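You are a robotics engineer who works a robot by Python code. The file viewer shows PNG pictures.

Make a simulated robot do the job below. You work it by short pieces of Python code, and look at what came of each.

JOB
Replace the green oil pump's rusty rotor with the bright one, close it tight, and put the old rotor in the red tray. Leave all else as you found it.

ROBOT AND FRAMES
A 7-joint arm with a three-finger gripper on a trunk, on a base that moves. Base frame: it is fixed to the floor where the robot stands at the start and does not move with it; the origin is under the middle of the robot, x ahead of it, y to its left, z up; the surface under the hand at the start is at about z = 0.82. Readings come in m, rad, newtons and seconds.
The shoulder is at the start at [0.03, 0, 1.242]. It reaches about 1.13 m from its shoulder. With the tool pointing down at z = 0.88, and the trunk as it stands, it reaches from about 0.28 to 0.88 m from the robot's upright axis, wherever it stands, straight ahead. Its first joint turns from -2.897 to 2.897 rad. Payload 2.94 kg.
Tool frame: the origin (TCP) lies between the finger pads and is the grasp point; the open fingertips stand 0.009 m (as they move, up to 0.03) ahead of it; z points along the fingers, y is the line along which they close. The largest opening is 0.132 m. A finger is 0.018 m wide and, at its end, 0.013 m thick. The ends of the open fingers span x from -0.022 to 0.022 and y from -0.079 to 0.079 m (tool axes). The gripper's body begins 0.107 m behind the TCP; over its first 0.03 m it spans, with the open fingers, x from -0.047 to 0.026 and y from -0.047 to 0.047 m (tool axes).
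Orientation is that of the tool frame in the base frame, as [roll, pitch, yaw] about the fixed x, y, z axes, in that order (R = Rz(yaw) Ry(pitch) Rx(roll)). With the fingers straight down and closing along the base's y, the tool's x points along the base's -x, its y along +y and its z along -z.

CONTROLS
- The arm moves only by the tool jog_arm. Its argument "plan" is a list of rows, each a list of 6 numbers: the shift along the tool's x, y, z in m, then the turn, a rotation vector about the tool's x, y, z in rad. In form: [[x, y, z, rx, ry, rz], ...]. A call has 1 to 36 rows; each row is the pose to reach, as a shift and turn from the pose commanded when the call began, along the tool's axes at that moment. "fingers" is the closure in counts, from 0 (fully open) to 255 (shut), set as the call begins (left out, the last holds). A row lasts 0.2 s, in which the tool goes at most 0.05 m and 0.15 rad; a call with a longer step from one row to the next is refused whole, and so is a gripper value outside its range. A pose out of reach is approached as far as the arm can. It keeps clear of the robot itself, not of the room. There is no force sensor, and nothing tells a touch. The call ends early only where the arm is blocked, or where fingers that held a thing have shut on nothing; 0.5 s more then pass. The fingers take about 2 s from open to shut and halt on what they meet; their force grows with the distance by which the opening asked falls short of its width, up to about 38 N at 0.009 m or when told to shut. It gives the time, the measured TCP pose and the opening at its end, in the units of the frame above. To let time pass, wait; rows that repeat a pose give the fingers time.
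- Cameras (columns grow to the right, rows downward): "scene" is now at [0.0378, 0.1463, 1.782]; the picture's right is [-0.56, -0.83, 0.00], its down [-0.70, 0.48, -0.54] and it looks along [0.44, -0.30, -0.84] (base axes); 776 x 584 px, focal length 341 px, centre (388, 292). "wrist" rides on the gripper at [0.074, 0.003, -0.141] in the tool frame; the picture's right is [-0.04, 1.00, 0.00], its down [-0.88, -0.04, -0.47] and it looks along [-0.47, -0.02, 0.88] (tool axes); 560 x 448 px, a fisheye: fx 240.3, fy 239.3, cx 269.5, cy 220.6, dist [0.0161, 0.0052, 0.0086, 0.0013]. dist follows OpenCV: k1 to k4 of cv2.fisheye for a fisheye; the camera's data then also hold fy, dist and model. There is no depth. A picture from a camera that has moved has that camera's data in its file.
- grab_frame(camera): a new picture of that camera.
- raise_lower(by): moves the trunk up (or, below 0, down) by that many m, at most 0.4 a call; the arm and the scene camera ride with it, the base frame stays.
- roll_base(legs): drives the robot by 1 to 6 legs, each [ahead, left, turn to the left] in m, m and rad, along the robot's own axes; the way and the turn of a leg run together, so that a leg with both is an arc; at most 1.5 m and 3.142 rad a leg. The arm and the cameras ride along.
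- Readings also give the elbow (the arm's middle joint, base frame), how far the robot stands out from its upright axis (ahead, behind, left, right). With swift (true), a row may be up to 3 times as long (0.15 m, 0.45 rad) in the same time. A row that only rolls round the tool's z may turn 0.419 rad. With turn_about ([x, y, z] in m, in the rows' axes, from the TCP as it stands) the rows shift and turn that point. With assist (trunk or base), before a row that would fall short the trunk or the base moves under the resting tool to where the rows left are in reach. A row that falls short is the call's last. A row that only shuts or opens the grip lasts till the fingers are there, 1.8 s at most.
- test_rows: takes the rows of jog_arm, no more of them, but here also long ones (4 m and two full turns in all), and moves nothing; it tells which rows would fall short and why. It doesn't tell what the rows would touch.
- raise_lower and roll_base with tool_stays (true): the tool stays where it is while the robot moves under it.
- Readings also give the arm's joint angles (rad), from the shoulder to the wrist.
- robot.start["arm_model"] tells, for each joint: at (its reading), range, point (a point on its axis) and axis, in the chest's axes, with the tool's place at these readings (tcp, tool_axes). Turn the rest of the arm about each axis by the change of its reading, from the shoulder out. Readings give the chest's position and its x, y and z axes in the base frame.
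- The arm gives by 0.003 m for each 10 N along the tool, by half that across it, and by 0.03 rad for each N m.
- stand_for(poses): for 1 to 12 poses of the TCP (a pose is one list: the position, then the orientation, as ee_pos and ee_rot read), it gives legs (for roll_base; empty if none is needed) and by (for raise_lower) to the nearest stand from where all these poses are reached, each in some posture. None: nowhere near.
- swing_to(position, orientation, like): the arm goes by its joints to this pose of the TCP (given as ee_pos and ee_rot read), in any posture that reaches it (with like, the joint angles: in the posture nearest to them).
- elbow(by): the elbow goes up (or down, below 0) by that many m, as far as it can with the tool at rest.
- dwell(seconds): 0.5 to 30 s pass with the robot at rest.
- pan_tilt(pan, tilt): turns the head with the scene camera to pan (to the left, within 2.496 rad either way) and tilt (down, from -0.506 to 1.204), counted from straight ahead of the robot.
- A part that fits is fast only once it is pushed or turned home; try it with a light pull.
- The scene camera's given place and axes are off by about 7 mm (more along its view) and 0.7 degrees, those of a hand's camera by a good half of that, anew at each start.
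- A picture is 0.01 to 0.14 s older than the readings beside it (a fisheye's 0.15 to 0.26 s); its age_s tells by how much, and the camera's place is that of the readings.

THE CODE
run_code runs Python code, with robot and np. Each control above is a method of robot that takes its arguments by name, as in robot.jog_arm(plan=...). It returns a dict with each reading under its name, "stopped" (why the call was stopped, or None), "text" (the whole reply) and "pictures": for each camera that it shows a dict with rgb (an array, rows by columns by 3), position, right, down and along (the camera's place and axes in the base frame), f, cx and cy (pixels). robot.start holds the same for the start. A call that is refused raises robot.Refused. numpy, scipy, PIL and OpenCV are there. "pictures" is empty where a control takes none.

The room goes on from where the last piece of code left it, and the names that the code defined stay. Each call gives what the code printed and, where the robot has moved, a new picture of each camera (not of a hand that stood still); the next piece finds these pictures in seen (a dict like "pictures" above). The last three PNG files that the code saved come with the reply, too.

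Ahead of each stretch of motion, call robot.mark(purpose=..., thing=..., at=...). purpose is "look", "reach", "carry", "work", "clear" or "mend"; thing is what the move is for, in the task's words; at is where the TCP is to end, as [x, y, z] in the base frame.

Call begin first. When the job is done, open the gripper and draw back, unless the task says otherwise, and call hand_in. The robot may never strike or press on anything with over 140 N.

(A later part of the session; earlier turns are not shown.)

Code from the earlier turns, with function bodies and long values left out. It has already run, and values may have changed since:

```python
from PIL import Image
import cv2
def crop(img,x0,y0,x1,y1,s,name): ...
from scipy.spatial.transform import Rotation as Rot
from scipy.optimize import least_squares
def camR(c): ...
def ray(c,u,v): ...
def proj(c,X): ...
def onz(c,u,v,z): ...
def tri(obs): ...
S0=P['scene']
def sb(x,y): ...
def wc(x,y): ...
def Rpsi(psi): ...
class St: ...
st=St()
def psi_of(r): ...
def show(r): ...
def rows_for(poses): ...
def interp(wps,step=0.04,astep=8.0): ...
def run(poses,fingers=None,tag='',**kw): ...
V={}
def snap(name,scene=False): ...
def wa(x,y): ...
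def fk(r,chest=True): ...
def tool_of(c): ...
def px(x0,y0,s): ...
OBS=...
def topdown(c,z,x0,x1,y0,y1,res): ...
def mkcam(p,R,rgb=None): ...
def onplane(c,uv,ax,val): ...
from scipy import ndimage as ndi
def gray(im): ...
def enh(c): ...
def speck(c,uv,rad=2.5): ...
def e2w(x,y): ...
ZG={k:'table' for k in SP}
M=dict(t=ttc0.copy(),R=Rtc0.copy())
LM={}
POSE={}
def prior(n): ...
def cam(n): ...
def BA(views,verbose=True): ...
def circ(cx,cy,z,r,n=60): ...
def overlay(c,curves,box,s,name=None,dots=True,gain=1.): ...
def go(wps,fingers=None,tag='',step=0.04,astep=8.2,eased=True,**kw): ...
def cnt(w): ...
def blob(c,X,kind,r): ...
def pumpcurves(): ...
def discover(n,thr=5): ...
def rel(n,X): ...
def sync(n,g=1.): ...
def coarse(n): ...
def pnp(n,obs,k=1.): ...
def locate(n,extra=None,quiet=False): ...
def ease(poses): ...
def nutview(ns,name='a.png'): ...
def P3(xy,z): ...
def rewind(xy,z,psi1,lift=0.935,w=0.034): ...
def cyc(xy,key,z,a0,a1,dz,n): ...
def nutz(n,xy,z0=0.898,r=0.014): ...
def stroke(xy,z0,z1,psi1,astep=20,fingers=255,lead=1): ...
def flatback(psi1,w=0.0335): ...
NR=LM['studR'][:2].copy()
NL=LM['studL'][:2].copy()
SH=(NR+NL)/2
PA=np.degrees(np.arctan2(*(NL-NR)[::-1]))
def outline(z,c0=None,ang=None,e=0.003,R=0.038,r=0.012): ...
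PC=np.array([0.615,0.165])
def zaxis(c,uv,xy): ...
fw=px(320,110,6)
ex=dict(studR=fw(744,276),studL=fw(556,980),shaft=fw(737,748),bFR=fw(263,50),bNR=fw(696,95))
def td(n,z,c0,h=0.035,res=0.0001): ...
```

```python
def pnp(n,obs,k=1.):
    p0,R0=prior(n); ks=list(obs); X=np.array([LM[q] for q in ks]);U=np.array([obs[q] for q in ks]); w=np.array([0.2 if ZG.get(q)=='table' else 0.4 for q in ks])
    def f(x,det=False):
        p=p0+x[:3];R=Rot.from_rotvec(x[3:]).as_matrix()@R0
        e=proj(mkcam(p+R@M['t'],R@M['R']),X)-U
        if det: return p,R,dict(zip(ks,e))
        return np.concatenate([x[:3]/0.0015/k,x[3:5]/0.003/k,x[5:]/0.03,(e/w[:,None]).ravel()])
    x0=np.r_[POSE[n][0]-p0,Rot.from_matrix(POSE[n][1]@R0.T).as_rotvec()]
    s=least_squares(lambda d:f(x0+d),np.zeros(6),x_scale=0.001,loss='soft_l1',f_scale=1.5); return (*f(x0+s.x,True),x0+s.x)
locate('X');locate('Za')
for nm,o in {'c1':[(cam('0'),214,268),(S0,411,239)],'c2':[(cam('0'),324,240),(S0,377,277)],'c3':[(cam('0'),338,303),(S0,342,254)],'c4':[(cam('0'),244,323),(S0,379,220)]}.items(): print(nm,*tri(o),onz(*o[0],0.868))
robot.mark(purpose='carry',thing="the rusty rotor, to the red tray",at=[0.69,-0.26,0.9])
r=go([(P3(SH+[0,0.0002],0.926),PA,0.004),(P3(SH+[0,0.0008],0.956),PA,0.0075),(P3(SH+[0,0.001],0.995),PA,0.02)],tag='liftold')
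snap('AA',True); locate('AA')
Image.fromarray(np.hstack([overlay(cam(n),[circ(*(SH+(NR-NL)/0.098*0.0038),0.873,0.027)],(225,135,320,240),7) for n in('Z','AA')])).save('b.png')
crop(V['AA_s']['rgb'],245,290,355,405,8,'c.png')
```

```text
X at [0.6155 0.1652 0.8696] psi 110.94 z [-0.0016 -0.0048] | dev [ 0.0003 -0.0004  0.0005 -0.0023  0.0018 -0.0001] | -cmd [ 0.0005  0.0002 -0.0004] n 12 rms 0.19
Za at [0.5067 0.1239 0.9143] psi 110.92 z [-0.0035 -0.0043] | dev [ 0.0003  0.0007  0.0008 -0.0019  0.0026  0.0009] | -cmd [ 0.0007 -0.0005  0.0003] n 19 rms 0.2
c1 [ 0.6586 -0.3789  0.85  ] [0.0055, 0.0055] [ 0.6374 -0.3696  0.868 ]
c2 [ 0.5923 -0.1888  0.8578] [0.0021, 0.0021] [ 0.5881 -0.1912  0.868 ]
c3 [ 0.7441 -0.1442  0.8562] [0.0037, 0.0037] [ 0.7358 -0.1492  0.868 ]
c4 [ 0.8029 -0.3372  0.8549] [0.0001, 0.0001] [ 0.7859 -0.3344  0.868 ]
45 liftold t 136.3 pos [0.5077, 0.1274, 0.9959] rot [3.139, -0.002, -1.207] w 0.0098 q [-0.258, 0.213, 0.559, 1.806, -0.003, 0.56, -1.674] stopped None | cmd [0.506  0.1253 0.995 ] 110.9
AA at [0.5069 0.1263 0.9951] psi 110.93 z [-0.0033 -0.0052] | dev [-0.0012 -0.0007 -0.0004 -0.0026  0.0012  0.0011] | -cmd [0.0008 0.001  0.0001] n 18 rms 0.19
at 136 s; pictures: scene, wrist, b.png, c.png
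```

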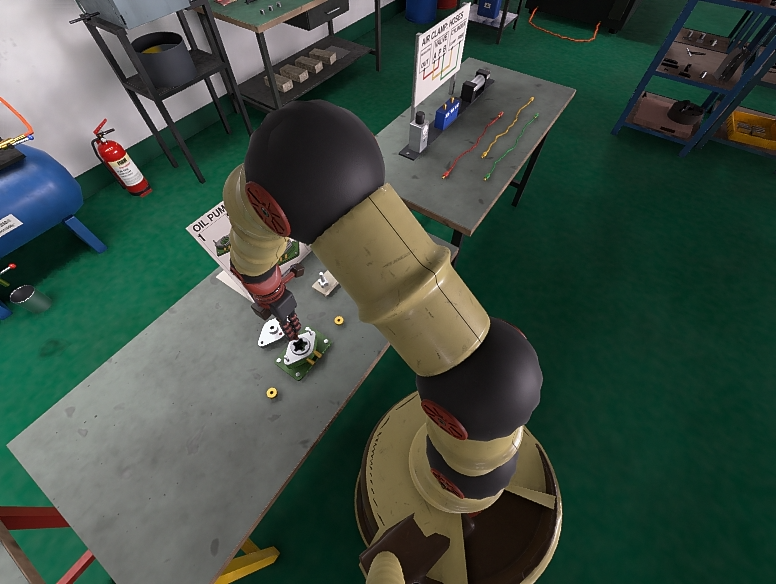

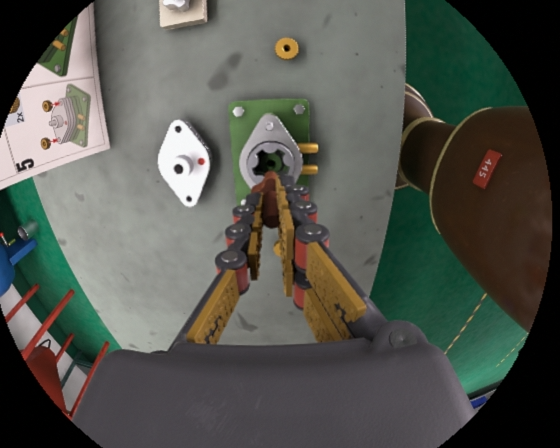

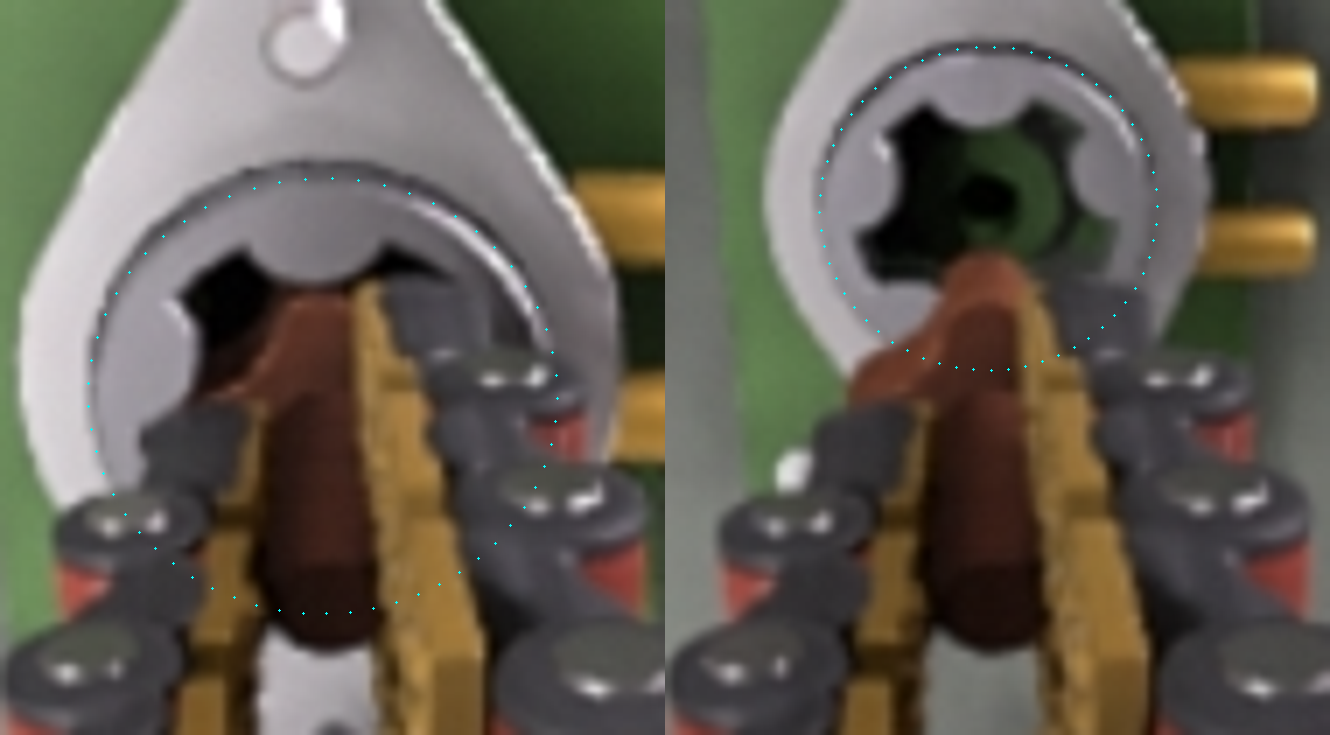

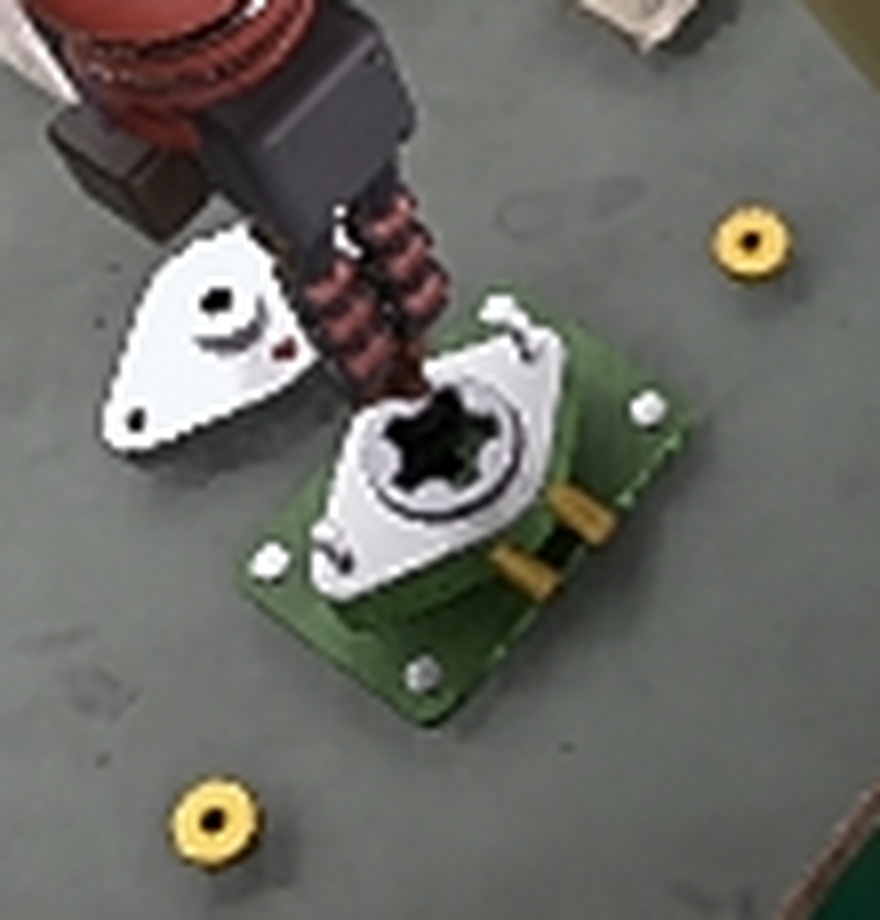

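```python
def rotor2d(e=0.0036,R=0.0232,rr=0.009,N=5,n=200,clr=0.0003):
    t=np.linspace(0,2*np.pi,n,endpoint=False)
    x=R*np.cos(t)+e*np.cos(N*t);y=R*np.sin(t)+e*np.sin(N*t)
    dx=-R*np.sin(t)-e*N*np.sin(N*t);dy=R*np.cos(t)+e*N*np.cos(N*t);L=np.hypot(dx,dy)
    return np.stack([x-(rr+clr)*dy/L,y+(rr+clr)*dx/L],1)
def place(P2,c,ang,z):
    a=np.radians(ang);Rm=np.array([[np.cos(a),-np.sin(a)],[np.sin(a),np.cos(a)]]); return np.c_[P2@Rm.T+np.array(c)[:2],np.full(len(P2),z)]
def tdo(n,z,c0,curves,h=0.03,res=0.0001,gain=1.):
    im=td(n,z,c0,h,res)
    if gain!=1: im=np.clip(255*(im/255.)**(1/gain),0,255).astype(np.uint8)
    for j,X in enumerate(curves):
        for p in X: cv2.circle(im,(int(round((c0[1]+h-p[1])/res)),int(round((c0[0]+h-p[0])/res))),1,[(0,255,255),(255,0,255),(0,0,255)][j%3],-1)
    return im
RO=rotor2d()
NW=LM['newtop'][:2].copy()
for n in ['D','E','G','I','K1']: locate(n,quiet=True)
Image.fromarray(np.hstack([tdo(n,0.873,SH,[place(RO,SH,PA,0)]) for n in('Y','W','Za')])).save('a.png')
Image.fromarray(np.vstack([np.hstack([tdo(n,0.857,NW,[place(RO,NW,PA,0)]) for n in ns]) for ns in (('M','L'),('E','B'))])).save('b.png')
_=overlay(cam('M'),[circ(*NW,0.8953,0.006,24),circ(*NW,0.857,0.006,24),place(RO,NW,PA,0.835)],(45,20,175,115),8,'c.png')
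```

```text
at 136 s; pictures: a.png, b.png, c.png
```

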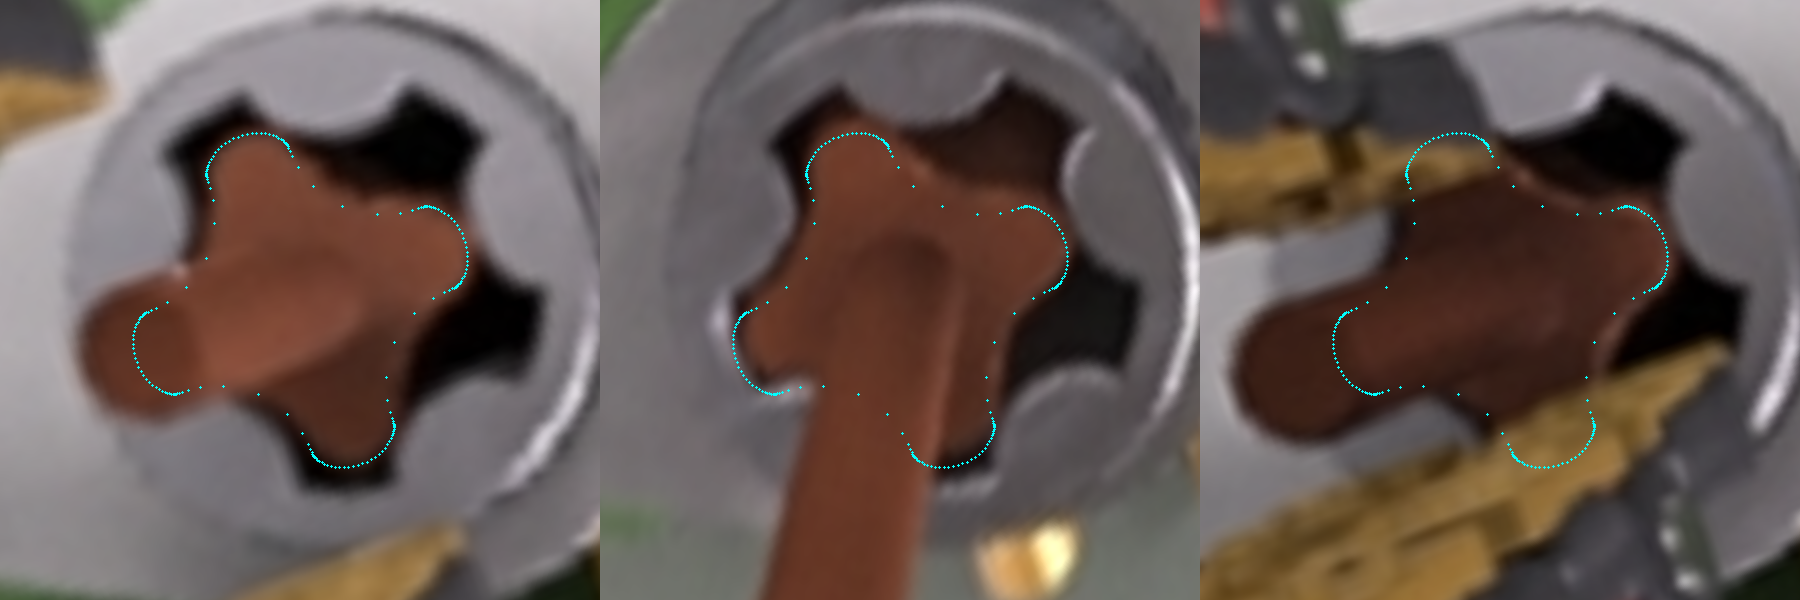

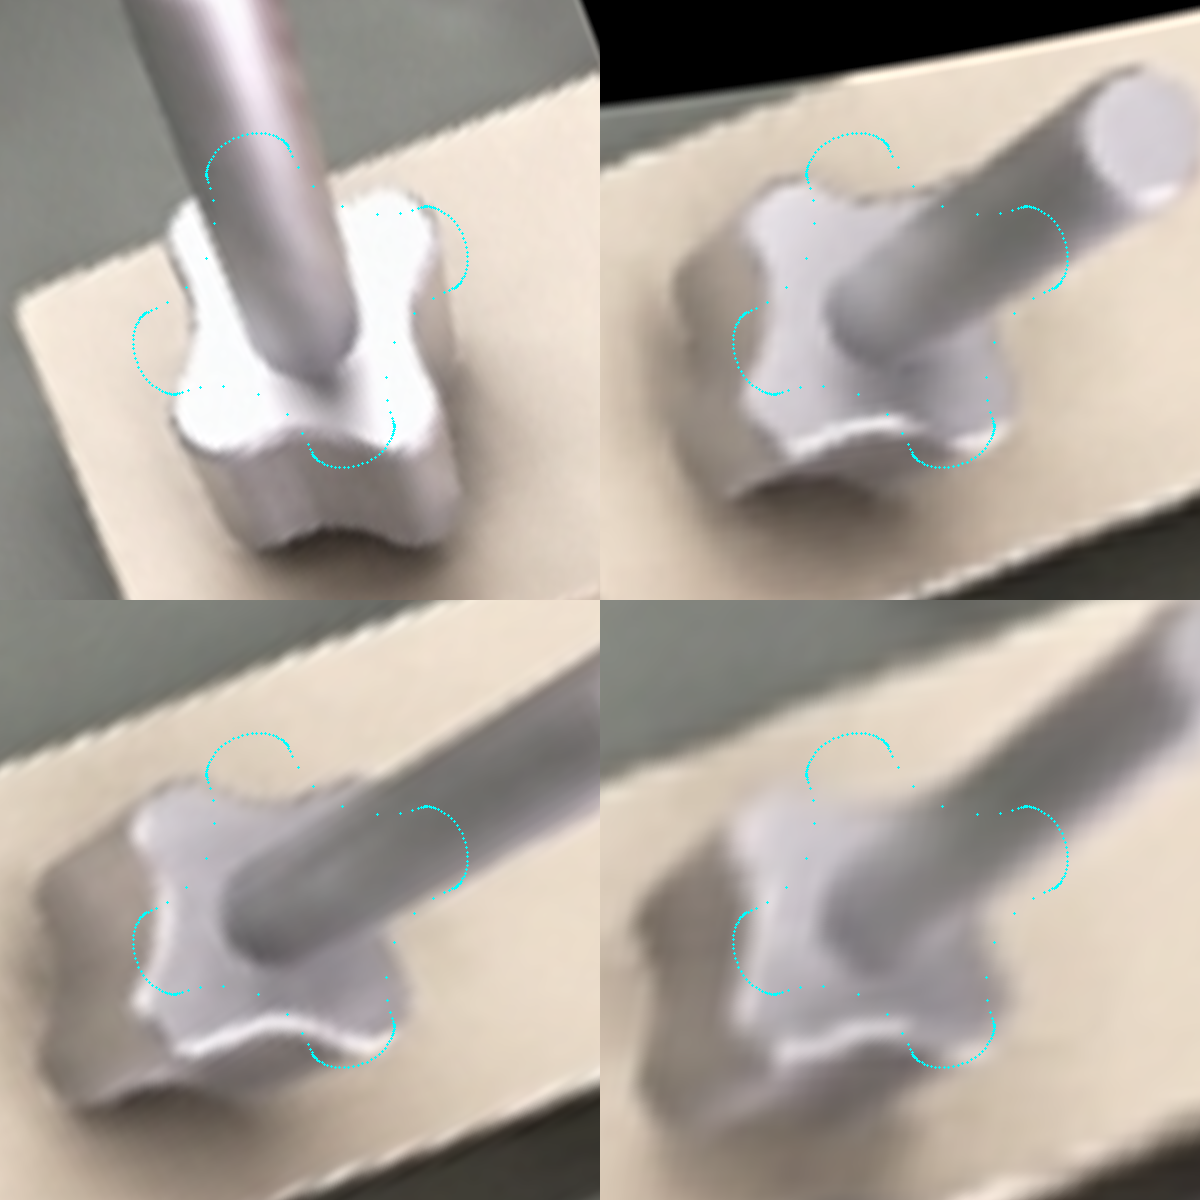

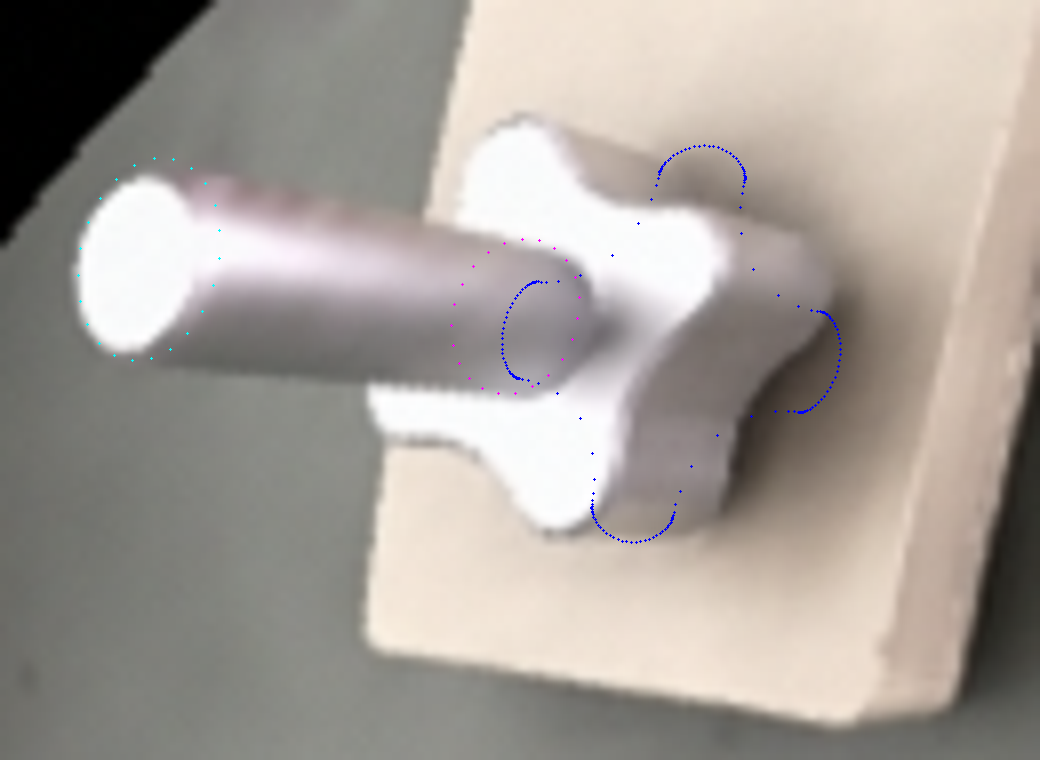

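```python
TR=np.array([0.695,-0.262])
robot.mark(purpose='carry',thing="the rusty rotor, to the red tray",at=[*TR,0.896])
r=go([(P3([0.56,0.0],1.0),117),(P3(TR+[-0.012,0.025],0.99),130),(P3(TR,0.955),134),(P3(TR,0.908),135,0.025)],step=0.045,tag='totray')
snap('AB',True); locate('AB')
_=overlay(cam('AB'),[np.array([LM[k] for k in LM])],(120,60,440,350),3,'b.png')
```

```text
46 totray t 140.5 pos [0.6972, -0.261, 0.9071] rot [-3.14, 0.001, -0.787] w 0.0098 q [0.375, 0.806, 0.391, 1.152, 0.003, 0.785, -2.731] stopped None | cmd [ 0.695 -0.262  0.908] 135.0
AB at [ 0.6961 -0.2602  0.9077] psi 135.46 z [-0.      0.0012] | dev [-0.0003 -0.0002  0.0003 -0.0001  0.0003  0.0111] | -cmd [ 0.0011  0.0018 -0.0003] n 1 rms 0.01
at 141 s; pictures: scene, wrist, b.png
```

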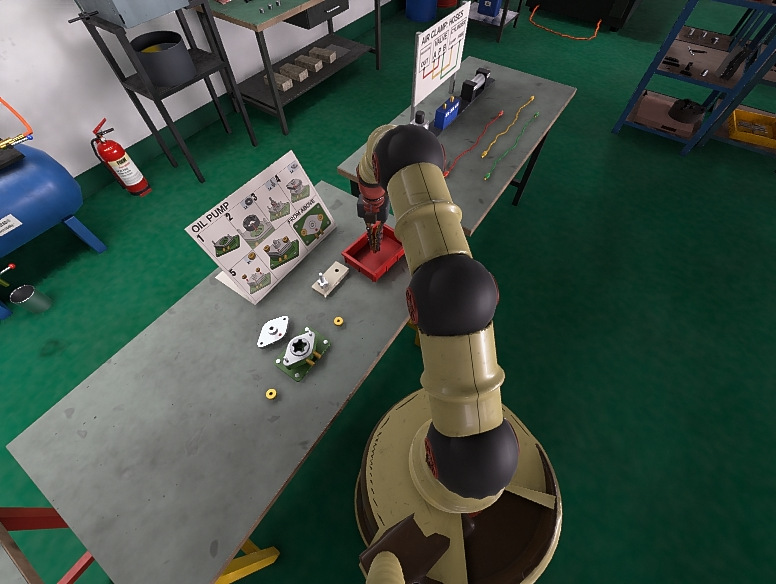

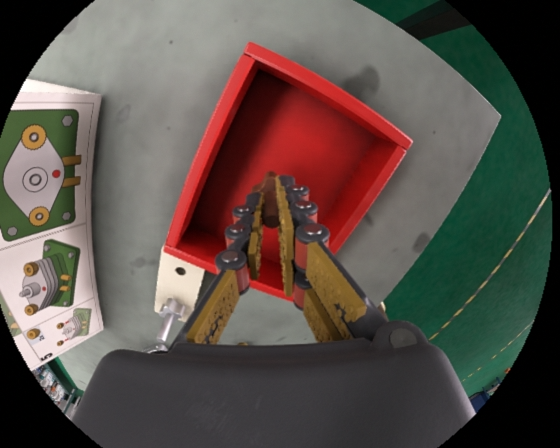

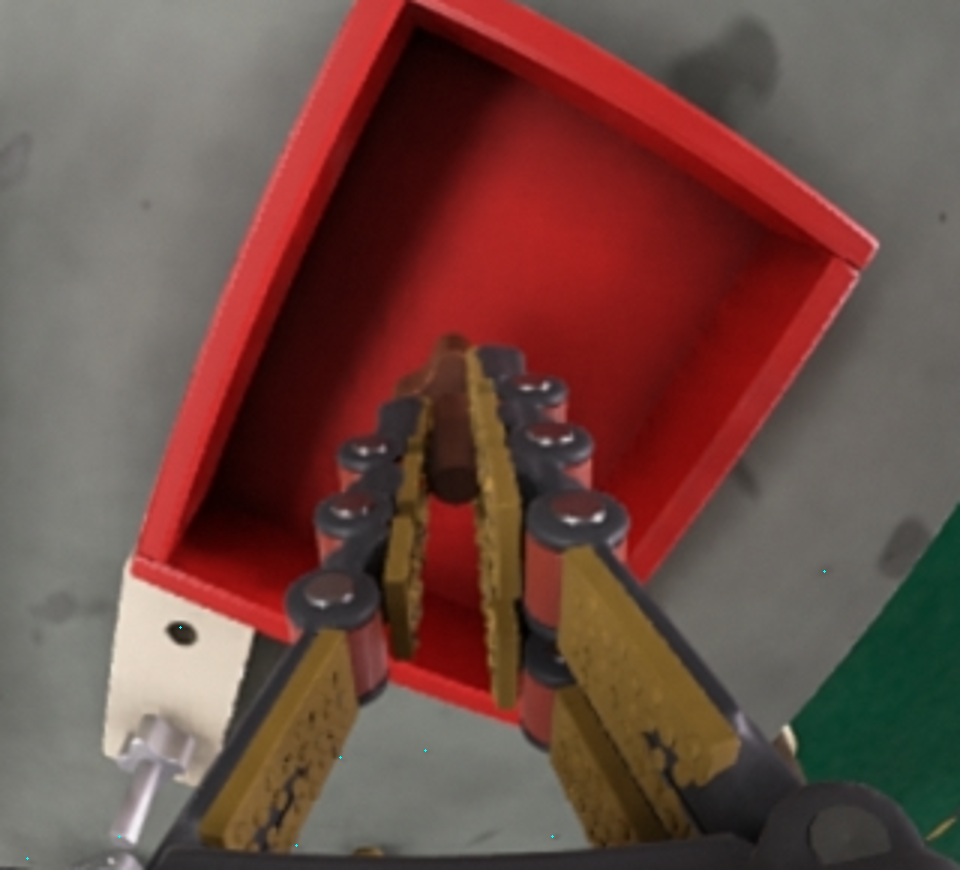

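```python
for k in OBS: OBS[k].pop('AB',None)
r=go([(P3(TR,0.8935),135,0.005)],tag='settray')
snap('AC'); print(prior('AC')[0]-st.p, prior('AB')[0]-V['AB']['cmd'][0], fk(r)-st.p, fk(V['AB']['last'])-V['AB']['cmd'][0])
Image.fromarray(np.hstack([overlay(V[n],[],(225,145,320,240),7,gain=1.4) for n in('AB','AC')])).save('b.png')
```

```text
47 settray t 142.0 pos [0.6964, -0.2612, 0.893] rot [-3.14, 0.001, -0.787] w 0.0098 q [0.374, 0.829, 0.394, 1.14, 0.003, 0.771, -2.73] stopped None | cmd [ 0.695  -0.262   0.8935] 135.0
[0.002  0.0015 0.0003] [ 0.0014  0.0021 -0.0005] [-0.0006  0.0028  0.0036] [-0.0017  0.0027  0.0033]
at 142 s; pictures: scene, wrist, b.png
```

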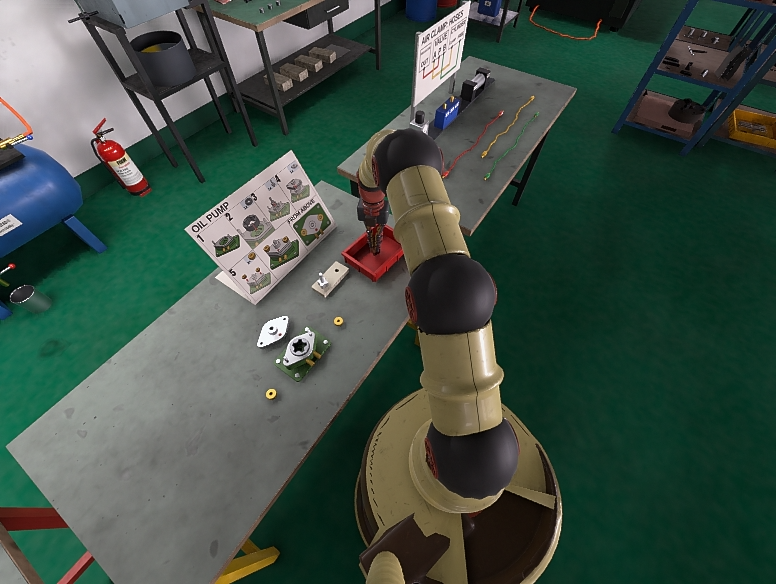

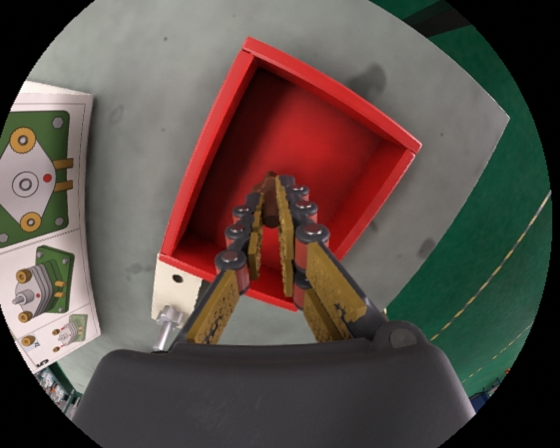

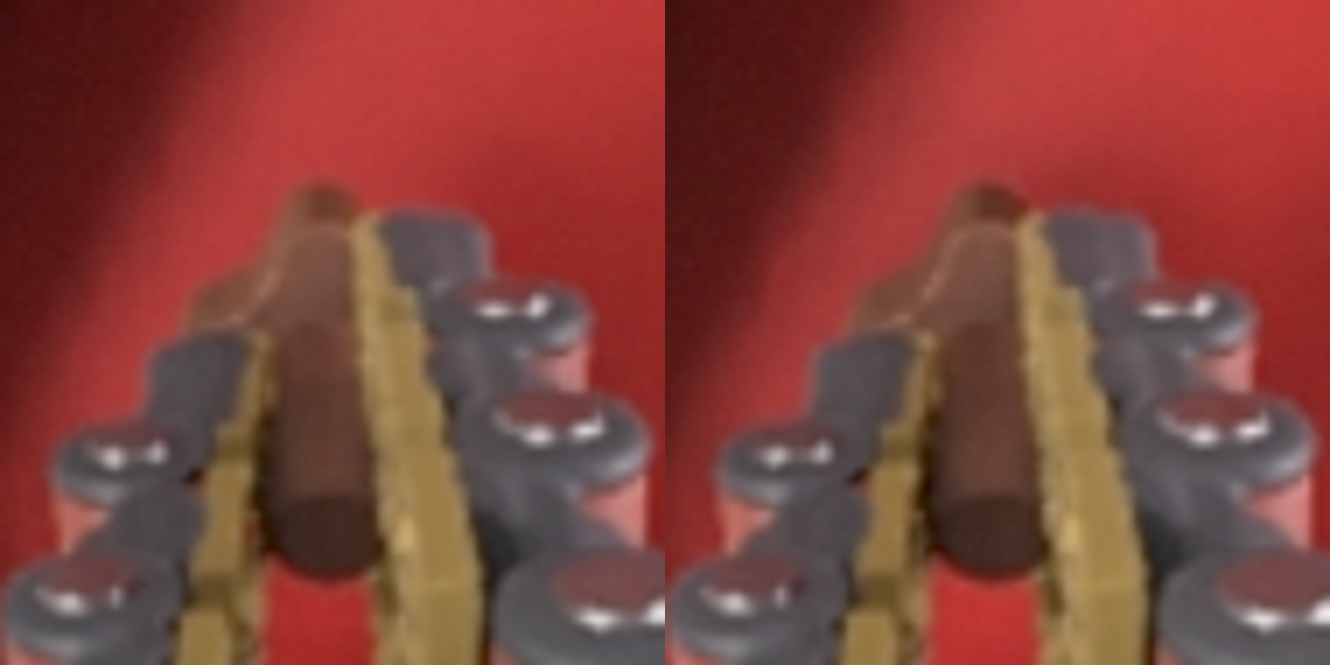

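```python
robot.mark(purpose='clear',thing="the rusty rotor",at=[*TR,0.94])
r=run([(st.p.copy(),st.psi),(P3(TR,0.91),135),(P3(TR,0.94),135)],fingers=cnt(0.028),tag='release')
snap('AD')
NW=np.array([0.6768,-0.0432])
robot.mark(purpose='reach',thing="the bright rotor",at=[*NW,0.897])
r=go([(P3(TR+[-0.003,0.03],0.962),135),(P3(NW+[0,-0.02],0.962),135),(P3(NW,0.942),135)],step=0.045,tag='toNew')
snap('AE',True); locate('AE')
_=overlay(cam('AE'),[np.array([LM[k] for k in LM]),circ(*NW,0.8953,0.0055,24)],(215,90,340,230),7,'b.png')
crop(V['AD']['rgb'],160,40,420,300,3,'a.png')
```

```text
48 release t 143.8 pos [0.6959, -0.2618, 0.9394] rot [-3.141, 0.003, -0.787] w 0.0284 q [0.377, 0.766, 0.377, 1.164, 0.003, 0.829, -2.733] stopped None | cmd [ 0.695 -0.262  0.94 ] 135
49 toNew t 146.7 pos [0.6783, -0.0424, 0.9413] rot [-3.141, 0.001, -0.787] w 0.0284 q [0.066, 0.595, 0.471, 1.363, 0.002, 0.707, -2.423] stopped None | cmd [ 0.6768 -0.0432  0.942 ] 135.0
AE at [ 0.6776 -0.0402  0.9419] psi 134.99 z [-0.0028 -0.0008] | dev [-0.0008  0.0017  0.0002 -0.0016  0.0014  0.0022] | -cmd [ 0.0008  0.003  -0.0001] n 10 rms 0.14
at 147 s; pictures: scene, wrist, b.png, a.png
```

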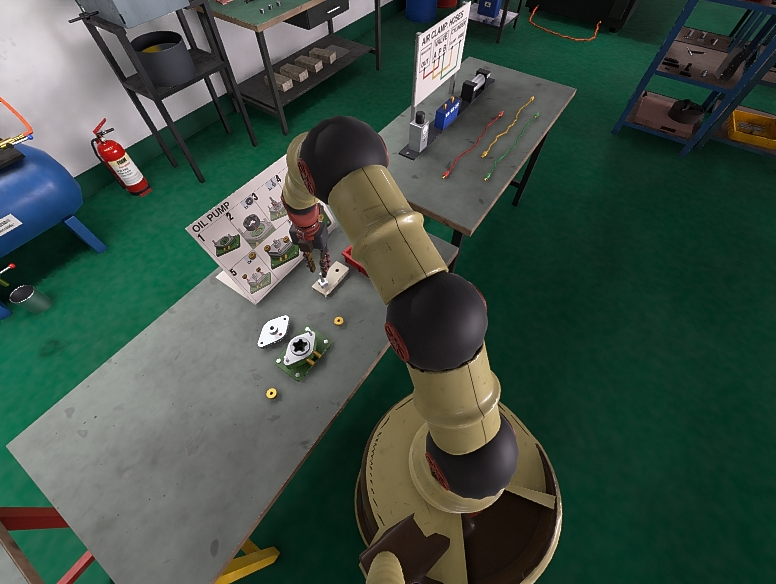

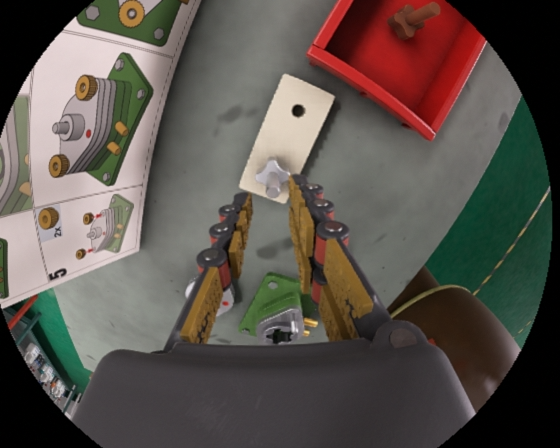

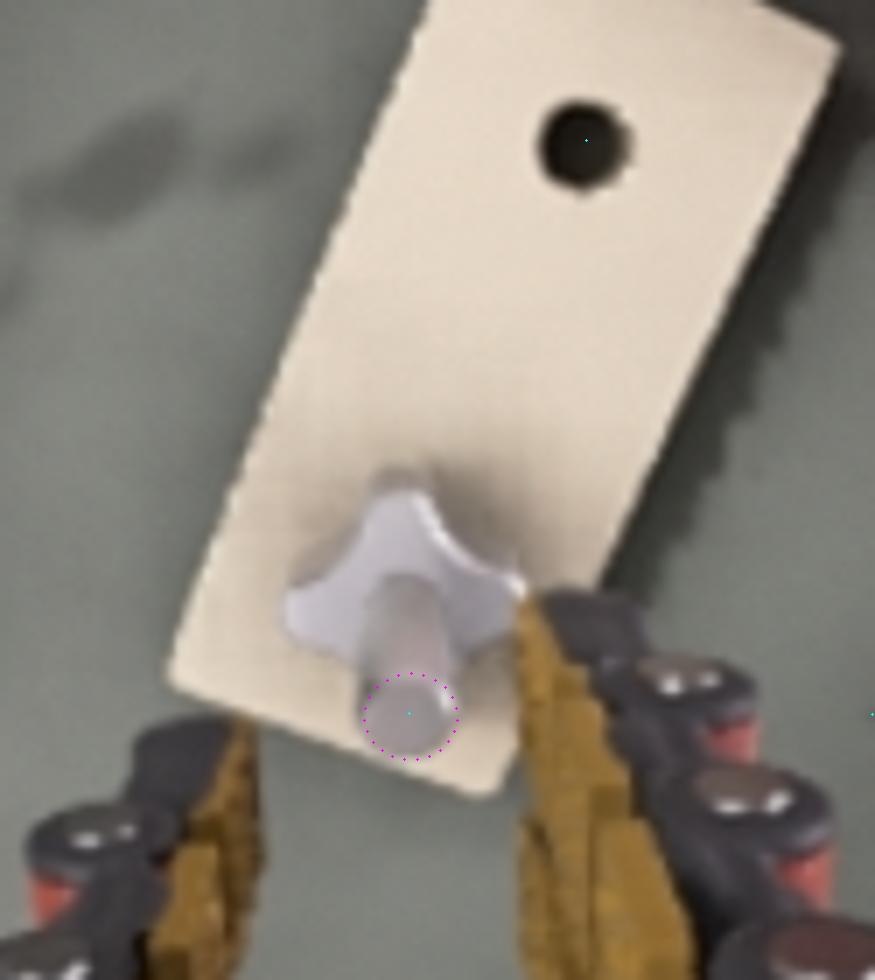

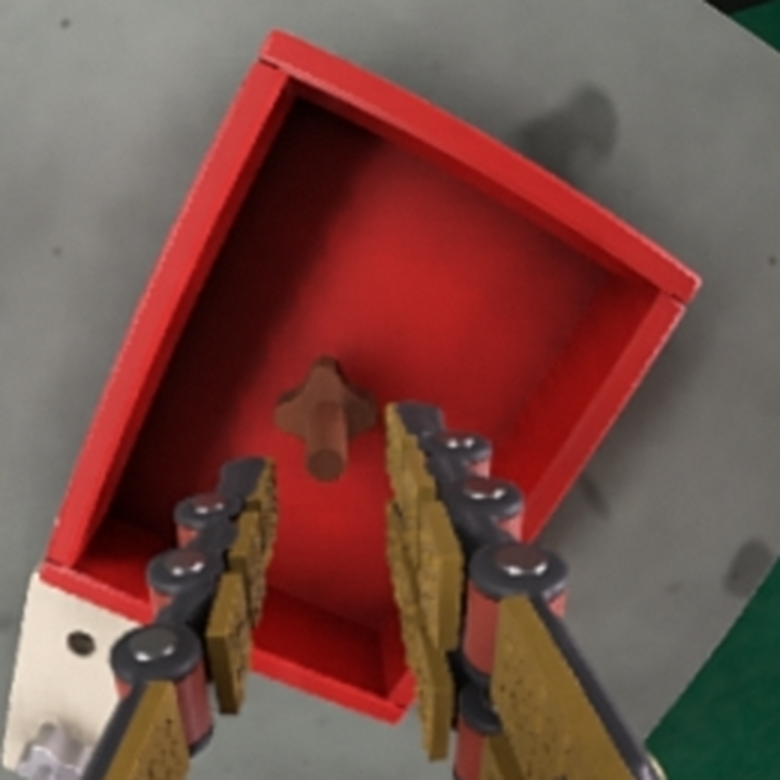

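```python
fe=px(215,90,7); fm=px(45,20,8)
OBS['newtop']['AE']=fe(405,713); OBS['newtop']['M']=fm(137,264); OBS['hole']['AE']=fe(586,145)
print(discover('AE',4))
for n in ['AE','W','Y','X']: locate(n,quiet=True)
old=LM['studR'].copy()
VIEWS=['0','A','B','C','N','O','M','R','L','W','Y','AE']
D=BA(VIEWS)
NR=LM['studR'][:2].copy(); NL=LM['studL'][:2].copy(); SH=(NR+NL)/2; PA=np.degrees(np.arctan2(*(NL-NR)[::-1])); print(SH,PA,LM['studR']-old)
NW=LM['newtop'][:2].copy()
RO=rotor2d(e=0.003,R=0.0235,rr=0.009)
def fitshape(ns,P2,c0,ang,z,mask=None,freez=False):
    T=np.roll(P2,-1,0)-np.roll(P2,1,0); w=np.linalg.norm(T,axis=1); Nn=np.stack([T[:,1],-T[:,0]],1)/w[:,None]
    cs=[cam(n) for n in ns]; ims=[[ndi.spline_filter(c['rgb'][...,k].astype(float)) for k in range(3)] for c in cs]
    def sc(x):
        s=0
        for c,im in zip(cs,ims):
            v=[]
            for d in(-0.0005,0.0005):
                uv=proj(c,place(P2+Nn*d,c0+x[:2]*1e-3,ang+x[2],z+(x[3]*1e-3 if freez else 0)))
                v.append(np.stack([ndi.map_coordinates(i,[uv[:,1],uv[:,0]],order=3,prefilter=False) for i in im],1))
            s+=(np.sqrt(np.linalg.norm(v[0]-v[1],axis=1)+5)*w*(1 if mask is None else mask)).sum()
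        return -s
    from scipy.optimize import minimize
    s=minimize(sc,np.zeros(4),method='Nelder-Mead',options=dict(initial_simplex=np.vstack([np.zeros(4),np.diag([.5,.5,2,.7])]),xatol=.01,fatol=1e-6))
    return c0+s.x[:2]*1e-3,ang+s.x[2],z+(s.x[3]*1e-3 if freez else 0)
fo_=fitshape(['Y','W'],RO,SH,PA,0.8715,freez=True); fn=fitshape(['AE','M','L'],RO,NW,135,0.855,freez=True); print(fo_,fn,fitshape(['AE'],RO,NW,135,fn[2]))
Image.fromarray(np.vstack([np.hstack([tdo(n,f[2],f[0],[place(RO,*f)]) for n in ns]) for ns,f in ((('Y','W'),fo_),(('AE','M'),fn))])).save('b.png')
```

```text
[]
cost 77.6 mount [ 0.0004 -0.0007  0.0013  0.0031  0.0027 -0.0034] tipz 0.0292
0 [ 0.4618 -0.2702  1.0336] dev [-0.0015 -0.     -0.0001 -0.0005  0.0008  0.0007] z [-0.0003  0.0013] n 22 rms 0.2 shaft [-0.3  0.7]
A [ 0.5006 -0.0169  1.0136] dev [-0.0002  0.0004 -0.0009 -0.0015  0.0012  0.0007] z [-0.0003 -0.0032] n 23 rms 0.14 bNL [-0.4 -0.1]
B [0.5253 0.0647 0.9722] dev [-0.0009 -0.0019 -0.0001 -0.0008  0.001   0.023 ] z [-0.0063 -0.0026] n 22 rms 0.13 newtop [0.2 0.5]
C [0.5266 0.0787 0.946 ] dev [ 0.0004 -0.0002 -0.0001  0.0006 -0.0001 -0.0019] z [ 0.0021 -0.0044] n 23 rms 0.15 newtop [-0.2 -0.5]
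N [0.4892 0.172  0.9382] dev [ 0.0006  0.0013 -0.0006 -0.002   0.002   0.0013] z [-0.0015 -0.0013] n 15 rms 0.08 t32 [-0.   0.2]
O [0.4884 0.1704 0.9155] dev [ 0.0002 -0.0004  0.0005  0.0003 -0.0005  0.0001] z [-0.0003  0.0048] n 22 rms 0.11 bFL [-0.   0.3]
M [ 0.5335 -0.0155  0.852 ] dev [-0.0001 -0.0009  0.0009 -0.0005  0.0011  0.0003] z [-0.0041 -0.0004] n 15 rms 0.12 s6 [ 0.2 -0.3]
R [0.4453 0.2489 0.8552] dev [ 0.0009 -0.0015 -0.0006 -0.0023  0.0012 -0.0005] z [ 0.0015 -0.0015] n 15 rms 0.09 s4 [-0.   0.2]
L [0.5233 0.0784 0.9417] dev [ 0.0012  0.0006  0.0003 -0.0008 -0.0007  0.0005] z [-0.0027 -0.0024] n 18 rms 0.1 t30 [ 0.2 -0.3]
W [0.6151 0.1642 0.8864] dev [ 0.0001  0.0006  0.0007 -0.0012 -0.0007 -0.0003] z [-0.0007 -0.0039] n 18 rms 0.13 shaft [-0.3 -0.2]
Y [0.5057 0.123  0.9567] dev [-0.0011 -0.0011 -0.0001 -0.0003  0.0009  0.0004] z [-0.0033 -0.0054] n 18 rms 0.14 t37 [-0.5 -0.5]
AE [ 0.6778 -0.0407  0.9418] dev [-0.0006  0.0012  0.0002 -0.001   0.0007  0.0014] z [-0.0021 -0.0001] n 12 rms 0.13 t37 [0.2 0.3]
finger rms 0.5070361717496314
studR [0.5237 0.0784 0.8936]
studL [0.4887 0.1702 0.8935]
shaft [0.5065 0.1246 0.9116]
dot [0.4831 0.1124 0.8807]
bNR [0.4947 0.0502 0.8317]
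bNL [0.4507 0.1662 0.8317]
bFR [0.5641 0.0769 0.8318]
hole [ 0.7028 -0.1089  0.835 ]
s1 [0.6546 0.2058 0.8176]
bFL [0.5199 0.1926 0.8318]
newtop [ 0.6778 -0.0435  0.8953]
[0.5062 0.1243] 110.87431358161092 [ 0.0002 -0.0001 -0.0007]
(array([0.507 , 0.1236]), np.float64(111.75489333702404), np.float64(0.8719391522805287)) (array([ 0.677 , -0.0435]), np.float64(137.11800790933464), np.float64(0.8534066391010374)) (array([ 0.6773, -0.0442]), np.float64(136.93001571959954), np.float64(0.8534066391010374))
at 147 s; pictures: b.png
```

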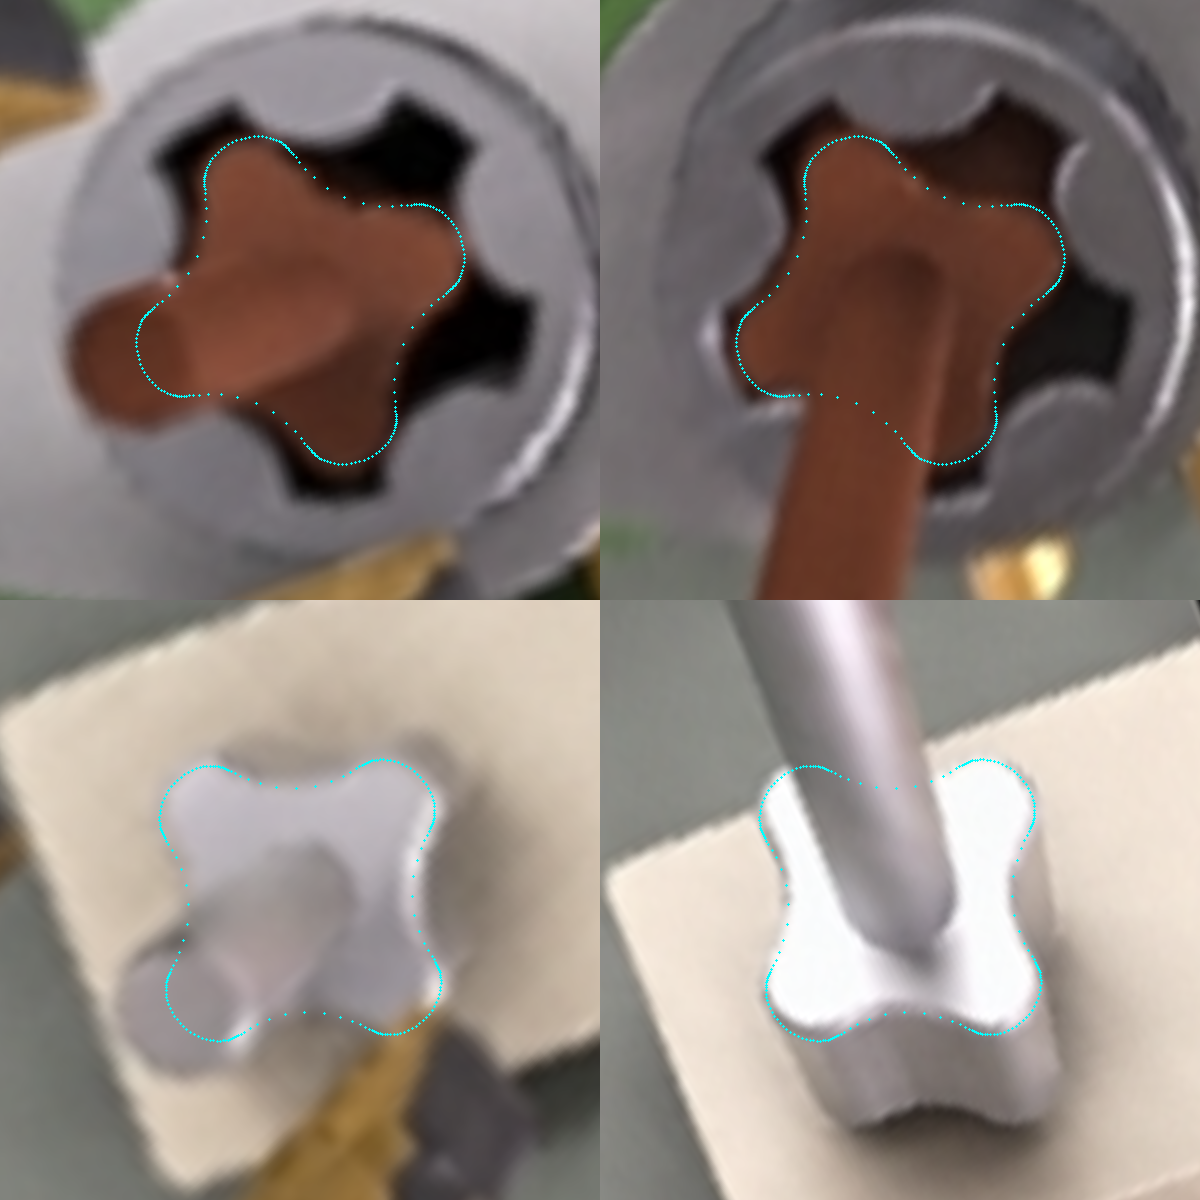

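```python
NW=np.array([0.6776,-0.0436]); sync('AE',0.75)
r=go([(P3(NW,0.925),136.2,0.017),(P3(NW,0.8972),136.2,0.01)],fingers=cnt(0.022),tag='down')
snap('AFa'); locate('AFa'); print(rel('AFa',P3(NW,0.88)))
sync('AFa',0.6)
r=run([(P3(NW,0.8972),136.2)]*2,fingers=255,tag='grip')
snap('AF'); locate('AF'); print(rel('AF',P3(NW,0.88)))
Image.fromarray(np.hstack([overlay(V[n],[],(235,155,310,240),7,gain=1.2) for n in('AB','AFa','AF')])).save('b.png')
```

```text
50 down t 148.2 pos [0.6776, -0.0442, 0.8961] rot [3.139, 0.001, -0.766] w 0.0225 q [0.07, 0.661, 0.494, 1.333, 0.0, 0.651, -2.445] stopped None | cmd [ 0.6776 -0.0436  0.8972] 136.2
AFa at [ 0.6763 -0.0455  0.8965] psi 136.09 z [-0.0058 -0.0004] | dev [-0.001  -0.0008  0.0001  0.0002  0.0021  0.0009] | -cmd [-0.0013 -0.0019 -0.0007] n 10 rms 0.13
[-0.0003 -0.0023  0.0165]
51 grip t 149.0 pos [0.6773, -0.0446, 0.8975] rot [3.137, 0.001, -0.766] w 0.0103 q [0.068, 0.661, 0.492, 1.332, -0.002, 0.653, -2.442] stopped None | cmd [ 0.6776 -0.0436  0.8972] 136.2
AF at [ 0.6777 -0.0444  0.8974] psi 136.06 z [-0.0045 -0.0009] | dev [ 0.0002 -0.0002  0.      0.0009  0.0006 -0.    ] | -cmd [ 0.0001 -0.0008  0.0002] n 8 rms 0.16
[-0.0005 -0.0006  0.0174]
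at 149 s; pictures: scene, wrist, b.png
```

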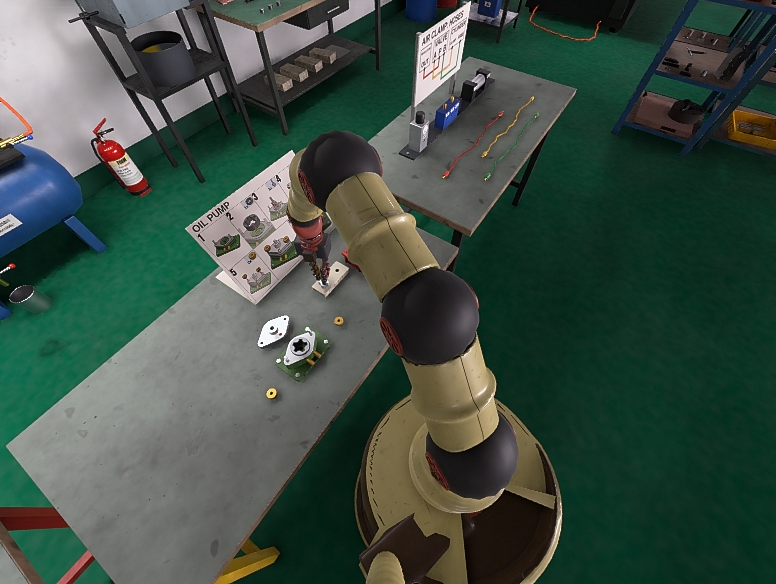

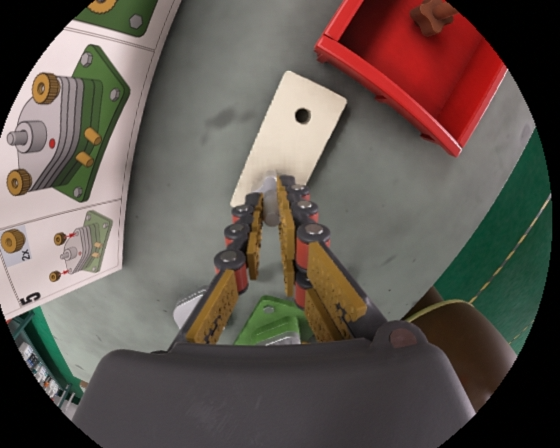

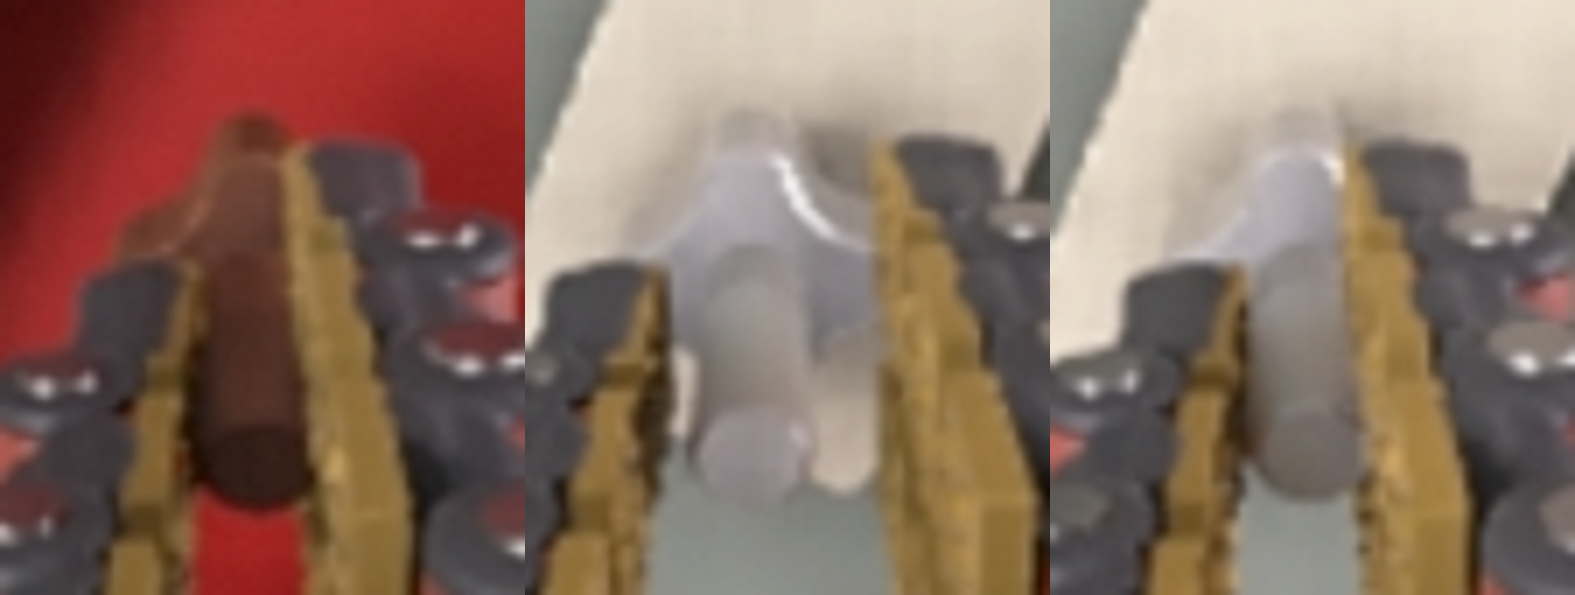

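```python
robot.mark(purpose='carry',thing="the bright rotor, into the pump",at=[*SH,0.9155])
r=go([(P3(NW,0.917),136.2,0.005),(P3(NW+[-0.005,0.005],0.965),134,0.025),(P3(NW+[-0.05,0.05],0.995),127),(P3(SH+[0.012,-0.012],0.995),112),(P3(SH,0.975),110.9,0.03),(P3(SH,0.95),110.9,0.013)],tag='carrynew')
snap('AG'); locate('AG'); locate('Z'); print(rel('AG',P3(SH,0.872)),rel('Z',P3(SH,0.854)))
Image.fromarray(np.hstack([overlay(V[n],[],(232,135,310,240),7,gain=1.2) for n in('AB','AF','AG')])).save('b.png')
Image.fromarray(np.hstack([tdo(n,0.8722,SH,[place(RO,*fo_)],h=0.033) for n in('Y','AG')])).save('a.png')
```

```text
52 carrynew t 152.8 pos [0.5076, 0.1239, 0.9509] rot [3.138, 0.0, -1.204] w 0.0103 q [-0.253, 0.262, 0.63, 1.761, 0.002, 0.483, -1.688] stopped None | cmd [0.5062 0.1243 0.95  ] 110.9
AG at [0.5077 0.1244 0.952 ] psi 111.11 z [-0.0025 -0.0019] | dev [-0.0001  0.0002  0.001  -0.0016 -0.0001  0.0022] | -cmd [0.0014 0.0001 0.002 ] n 16 rms 0.26
Z at [0.5068 0.1244 0.913 ] psi 110.92 z [-0.0006 -0.0046] | dev [ 0.0001 -0.001   0.0004 -0.0006  0.0005  0.0004] | -cmd [ 0.0007  0.0001 -0.001 ] n 18 rms 0.11
[-0.0005  0.0011  0.08  ] [-0.0004  0.0004  0.059 ]
at 153 s; pictures: scene, wrist, b.png, a.png
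```

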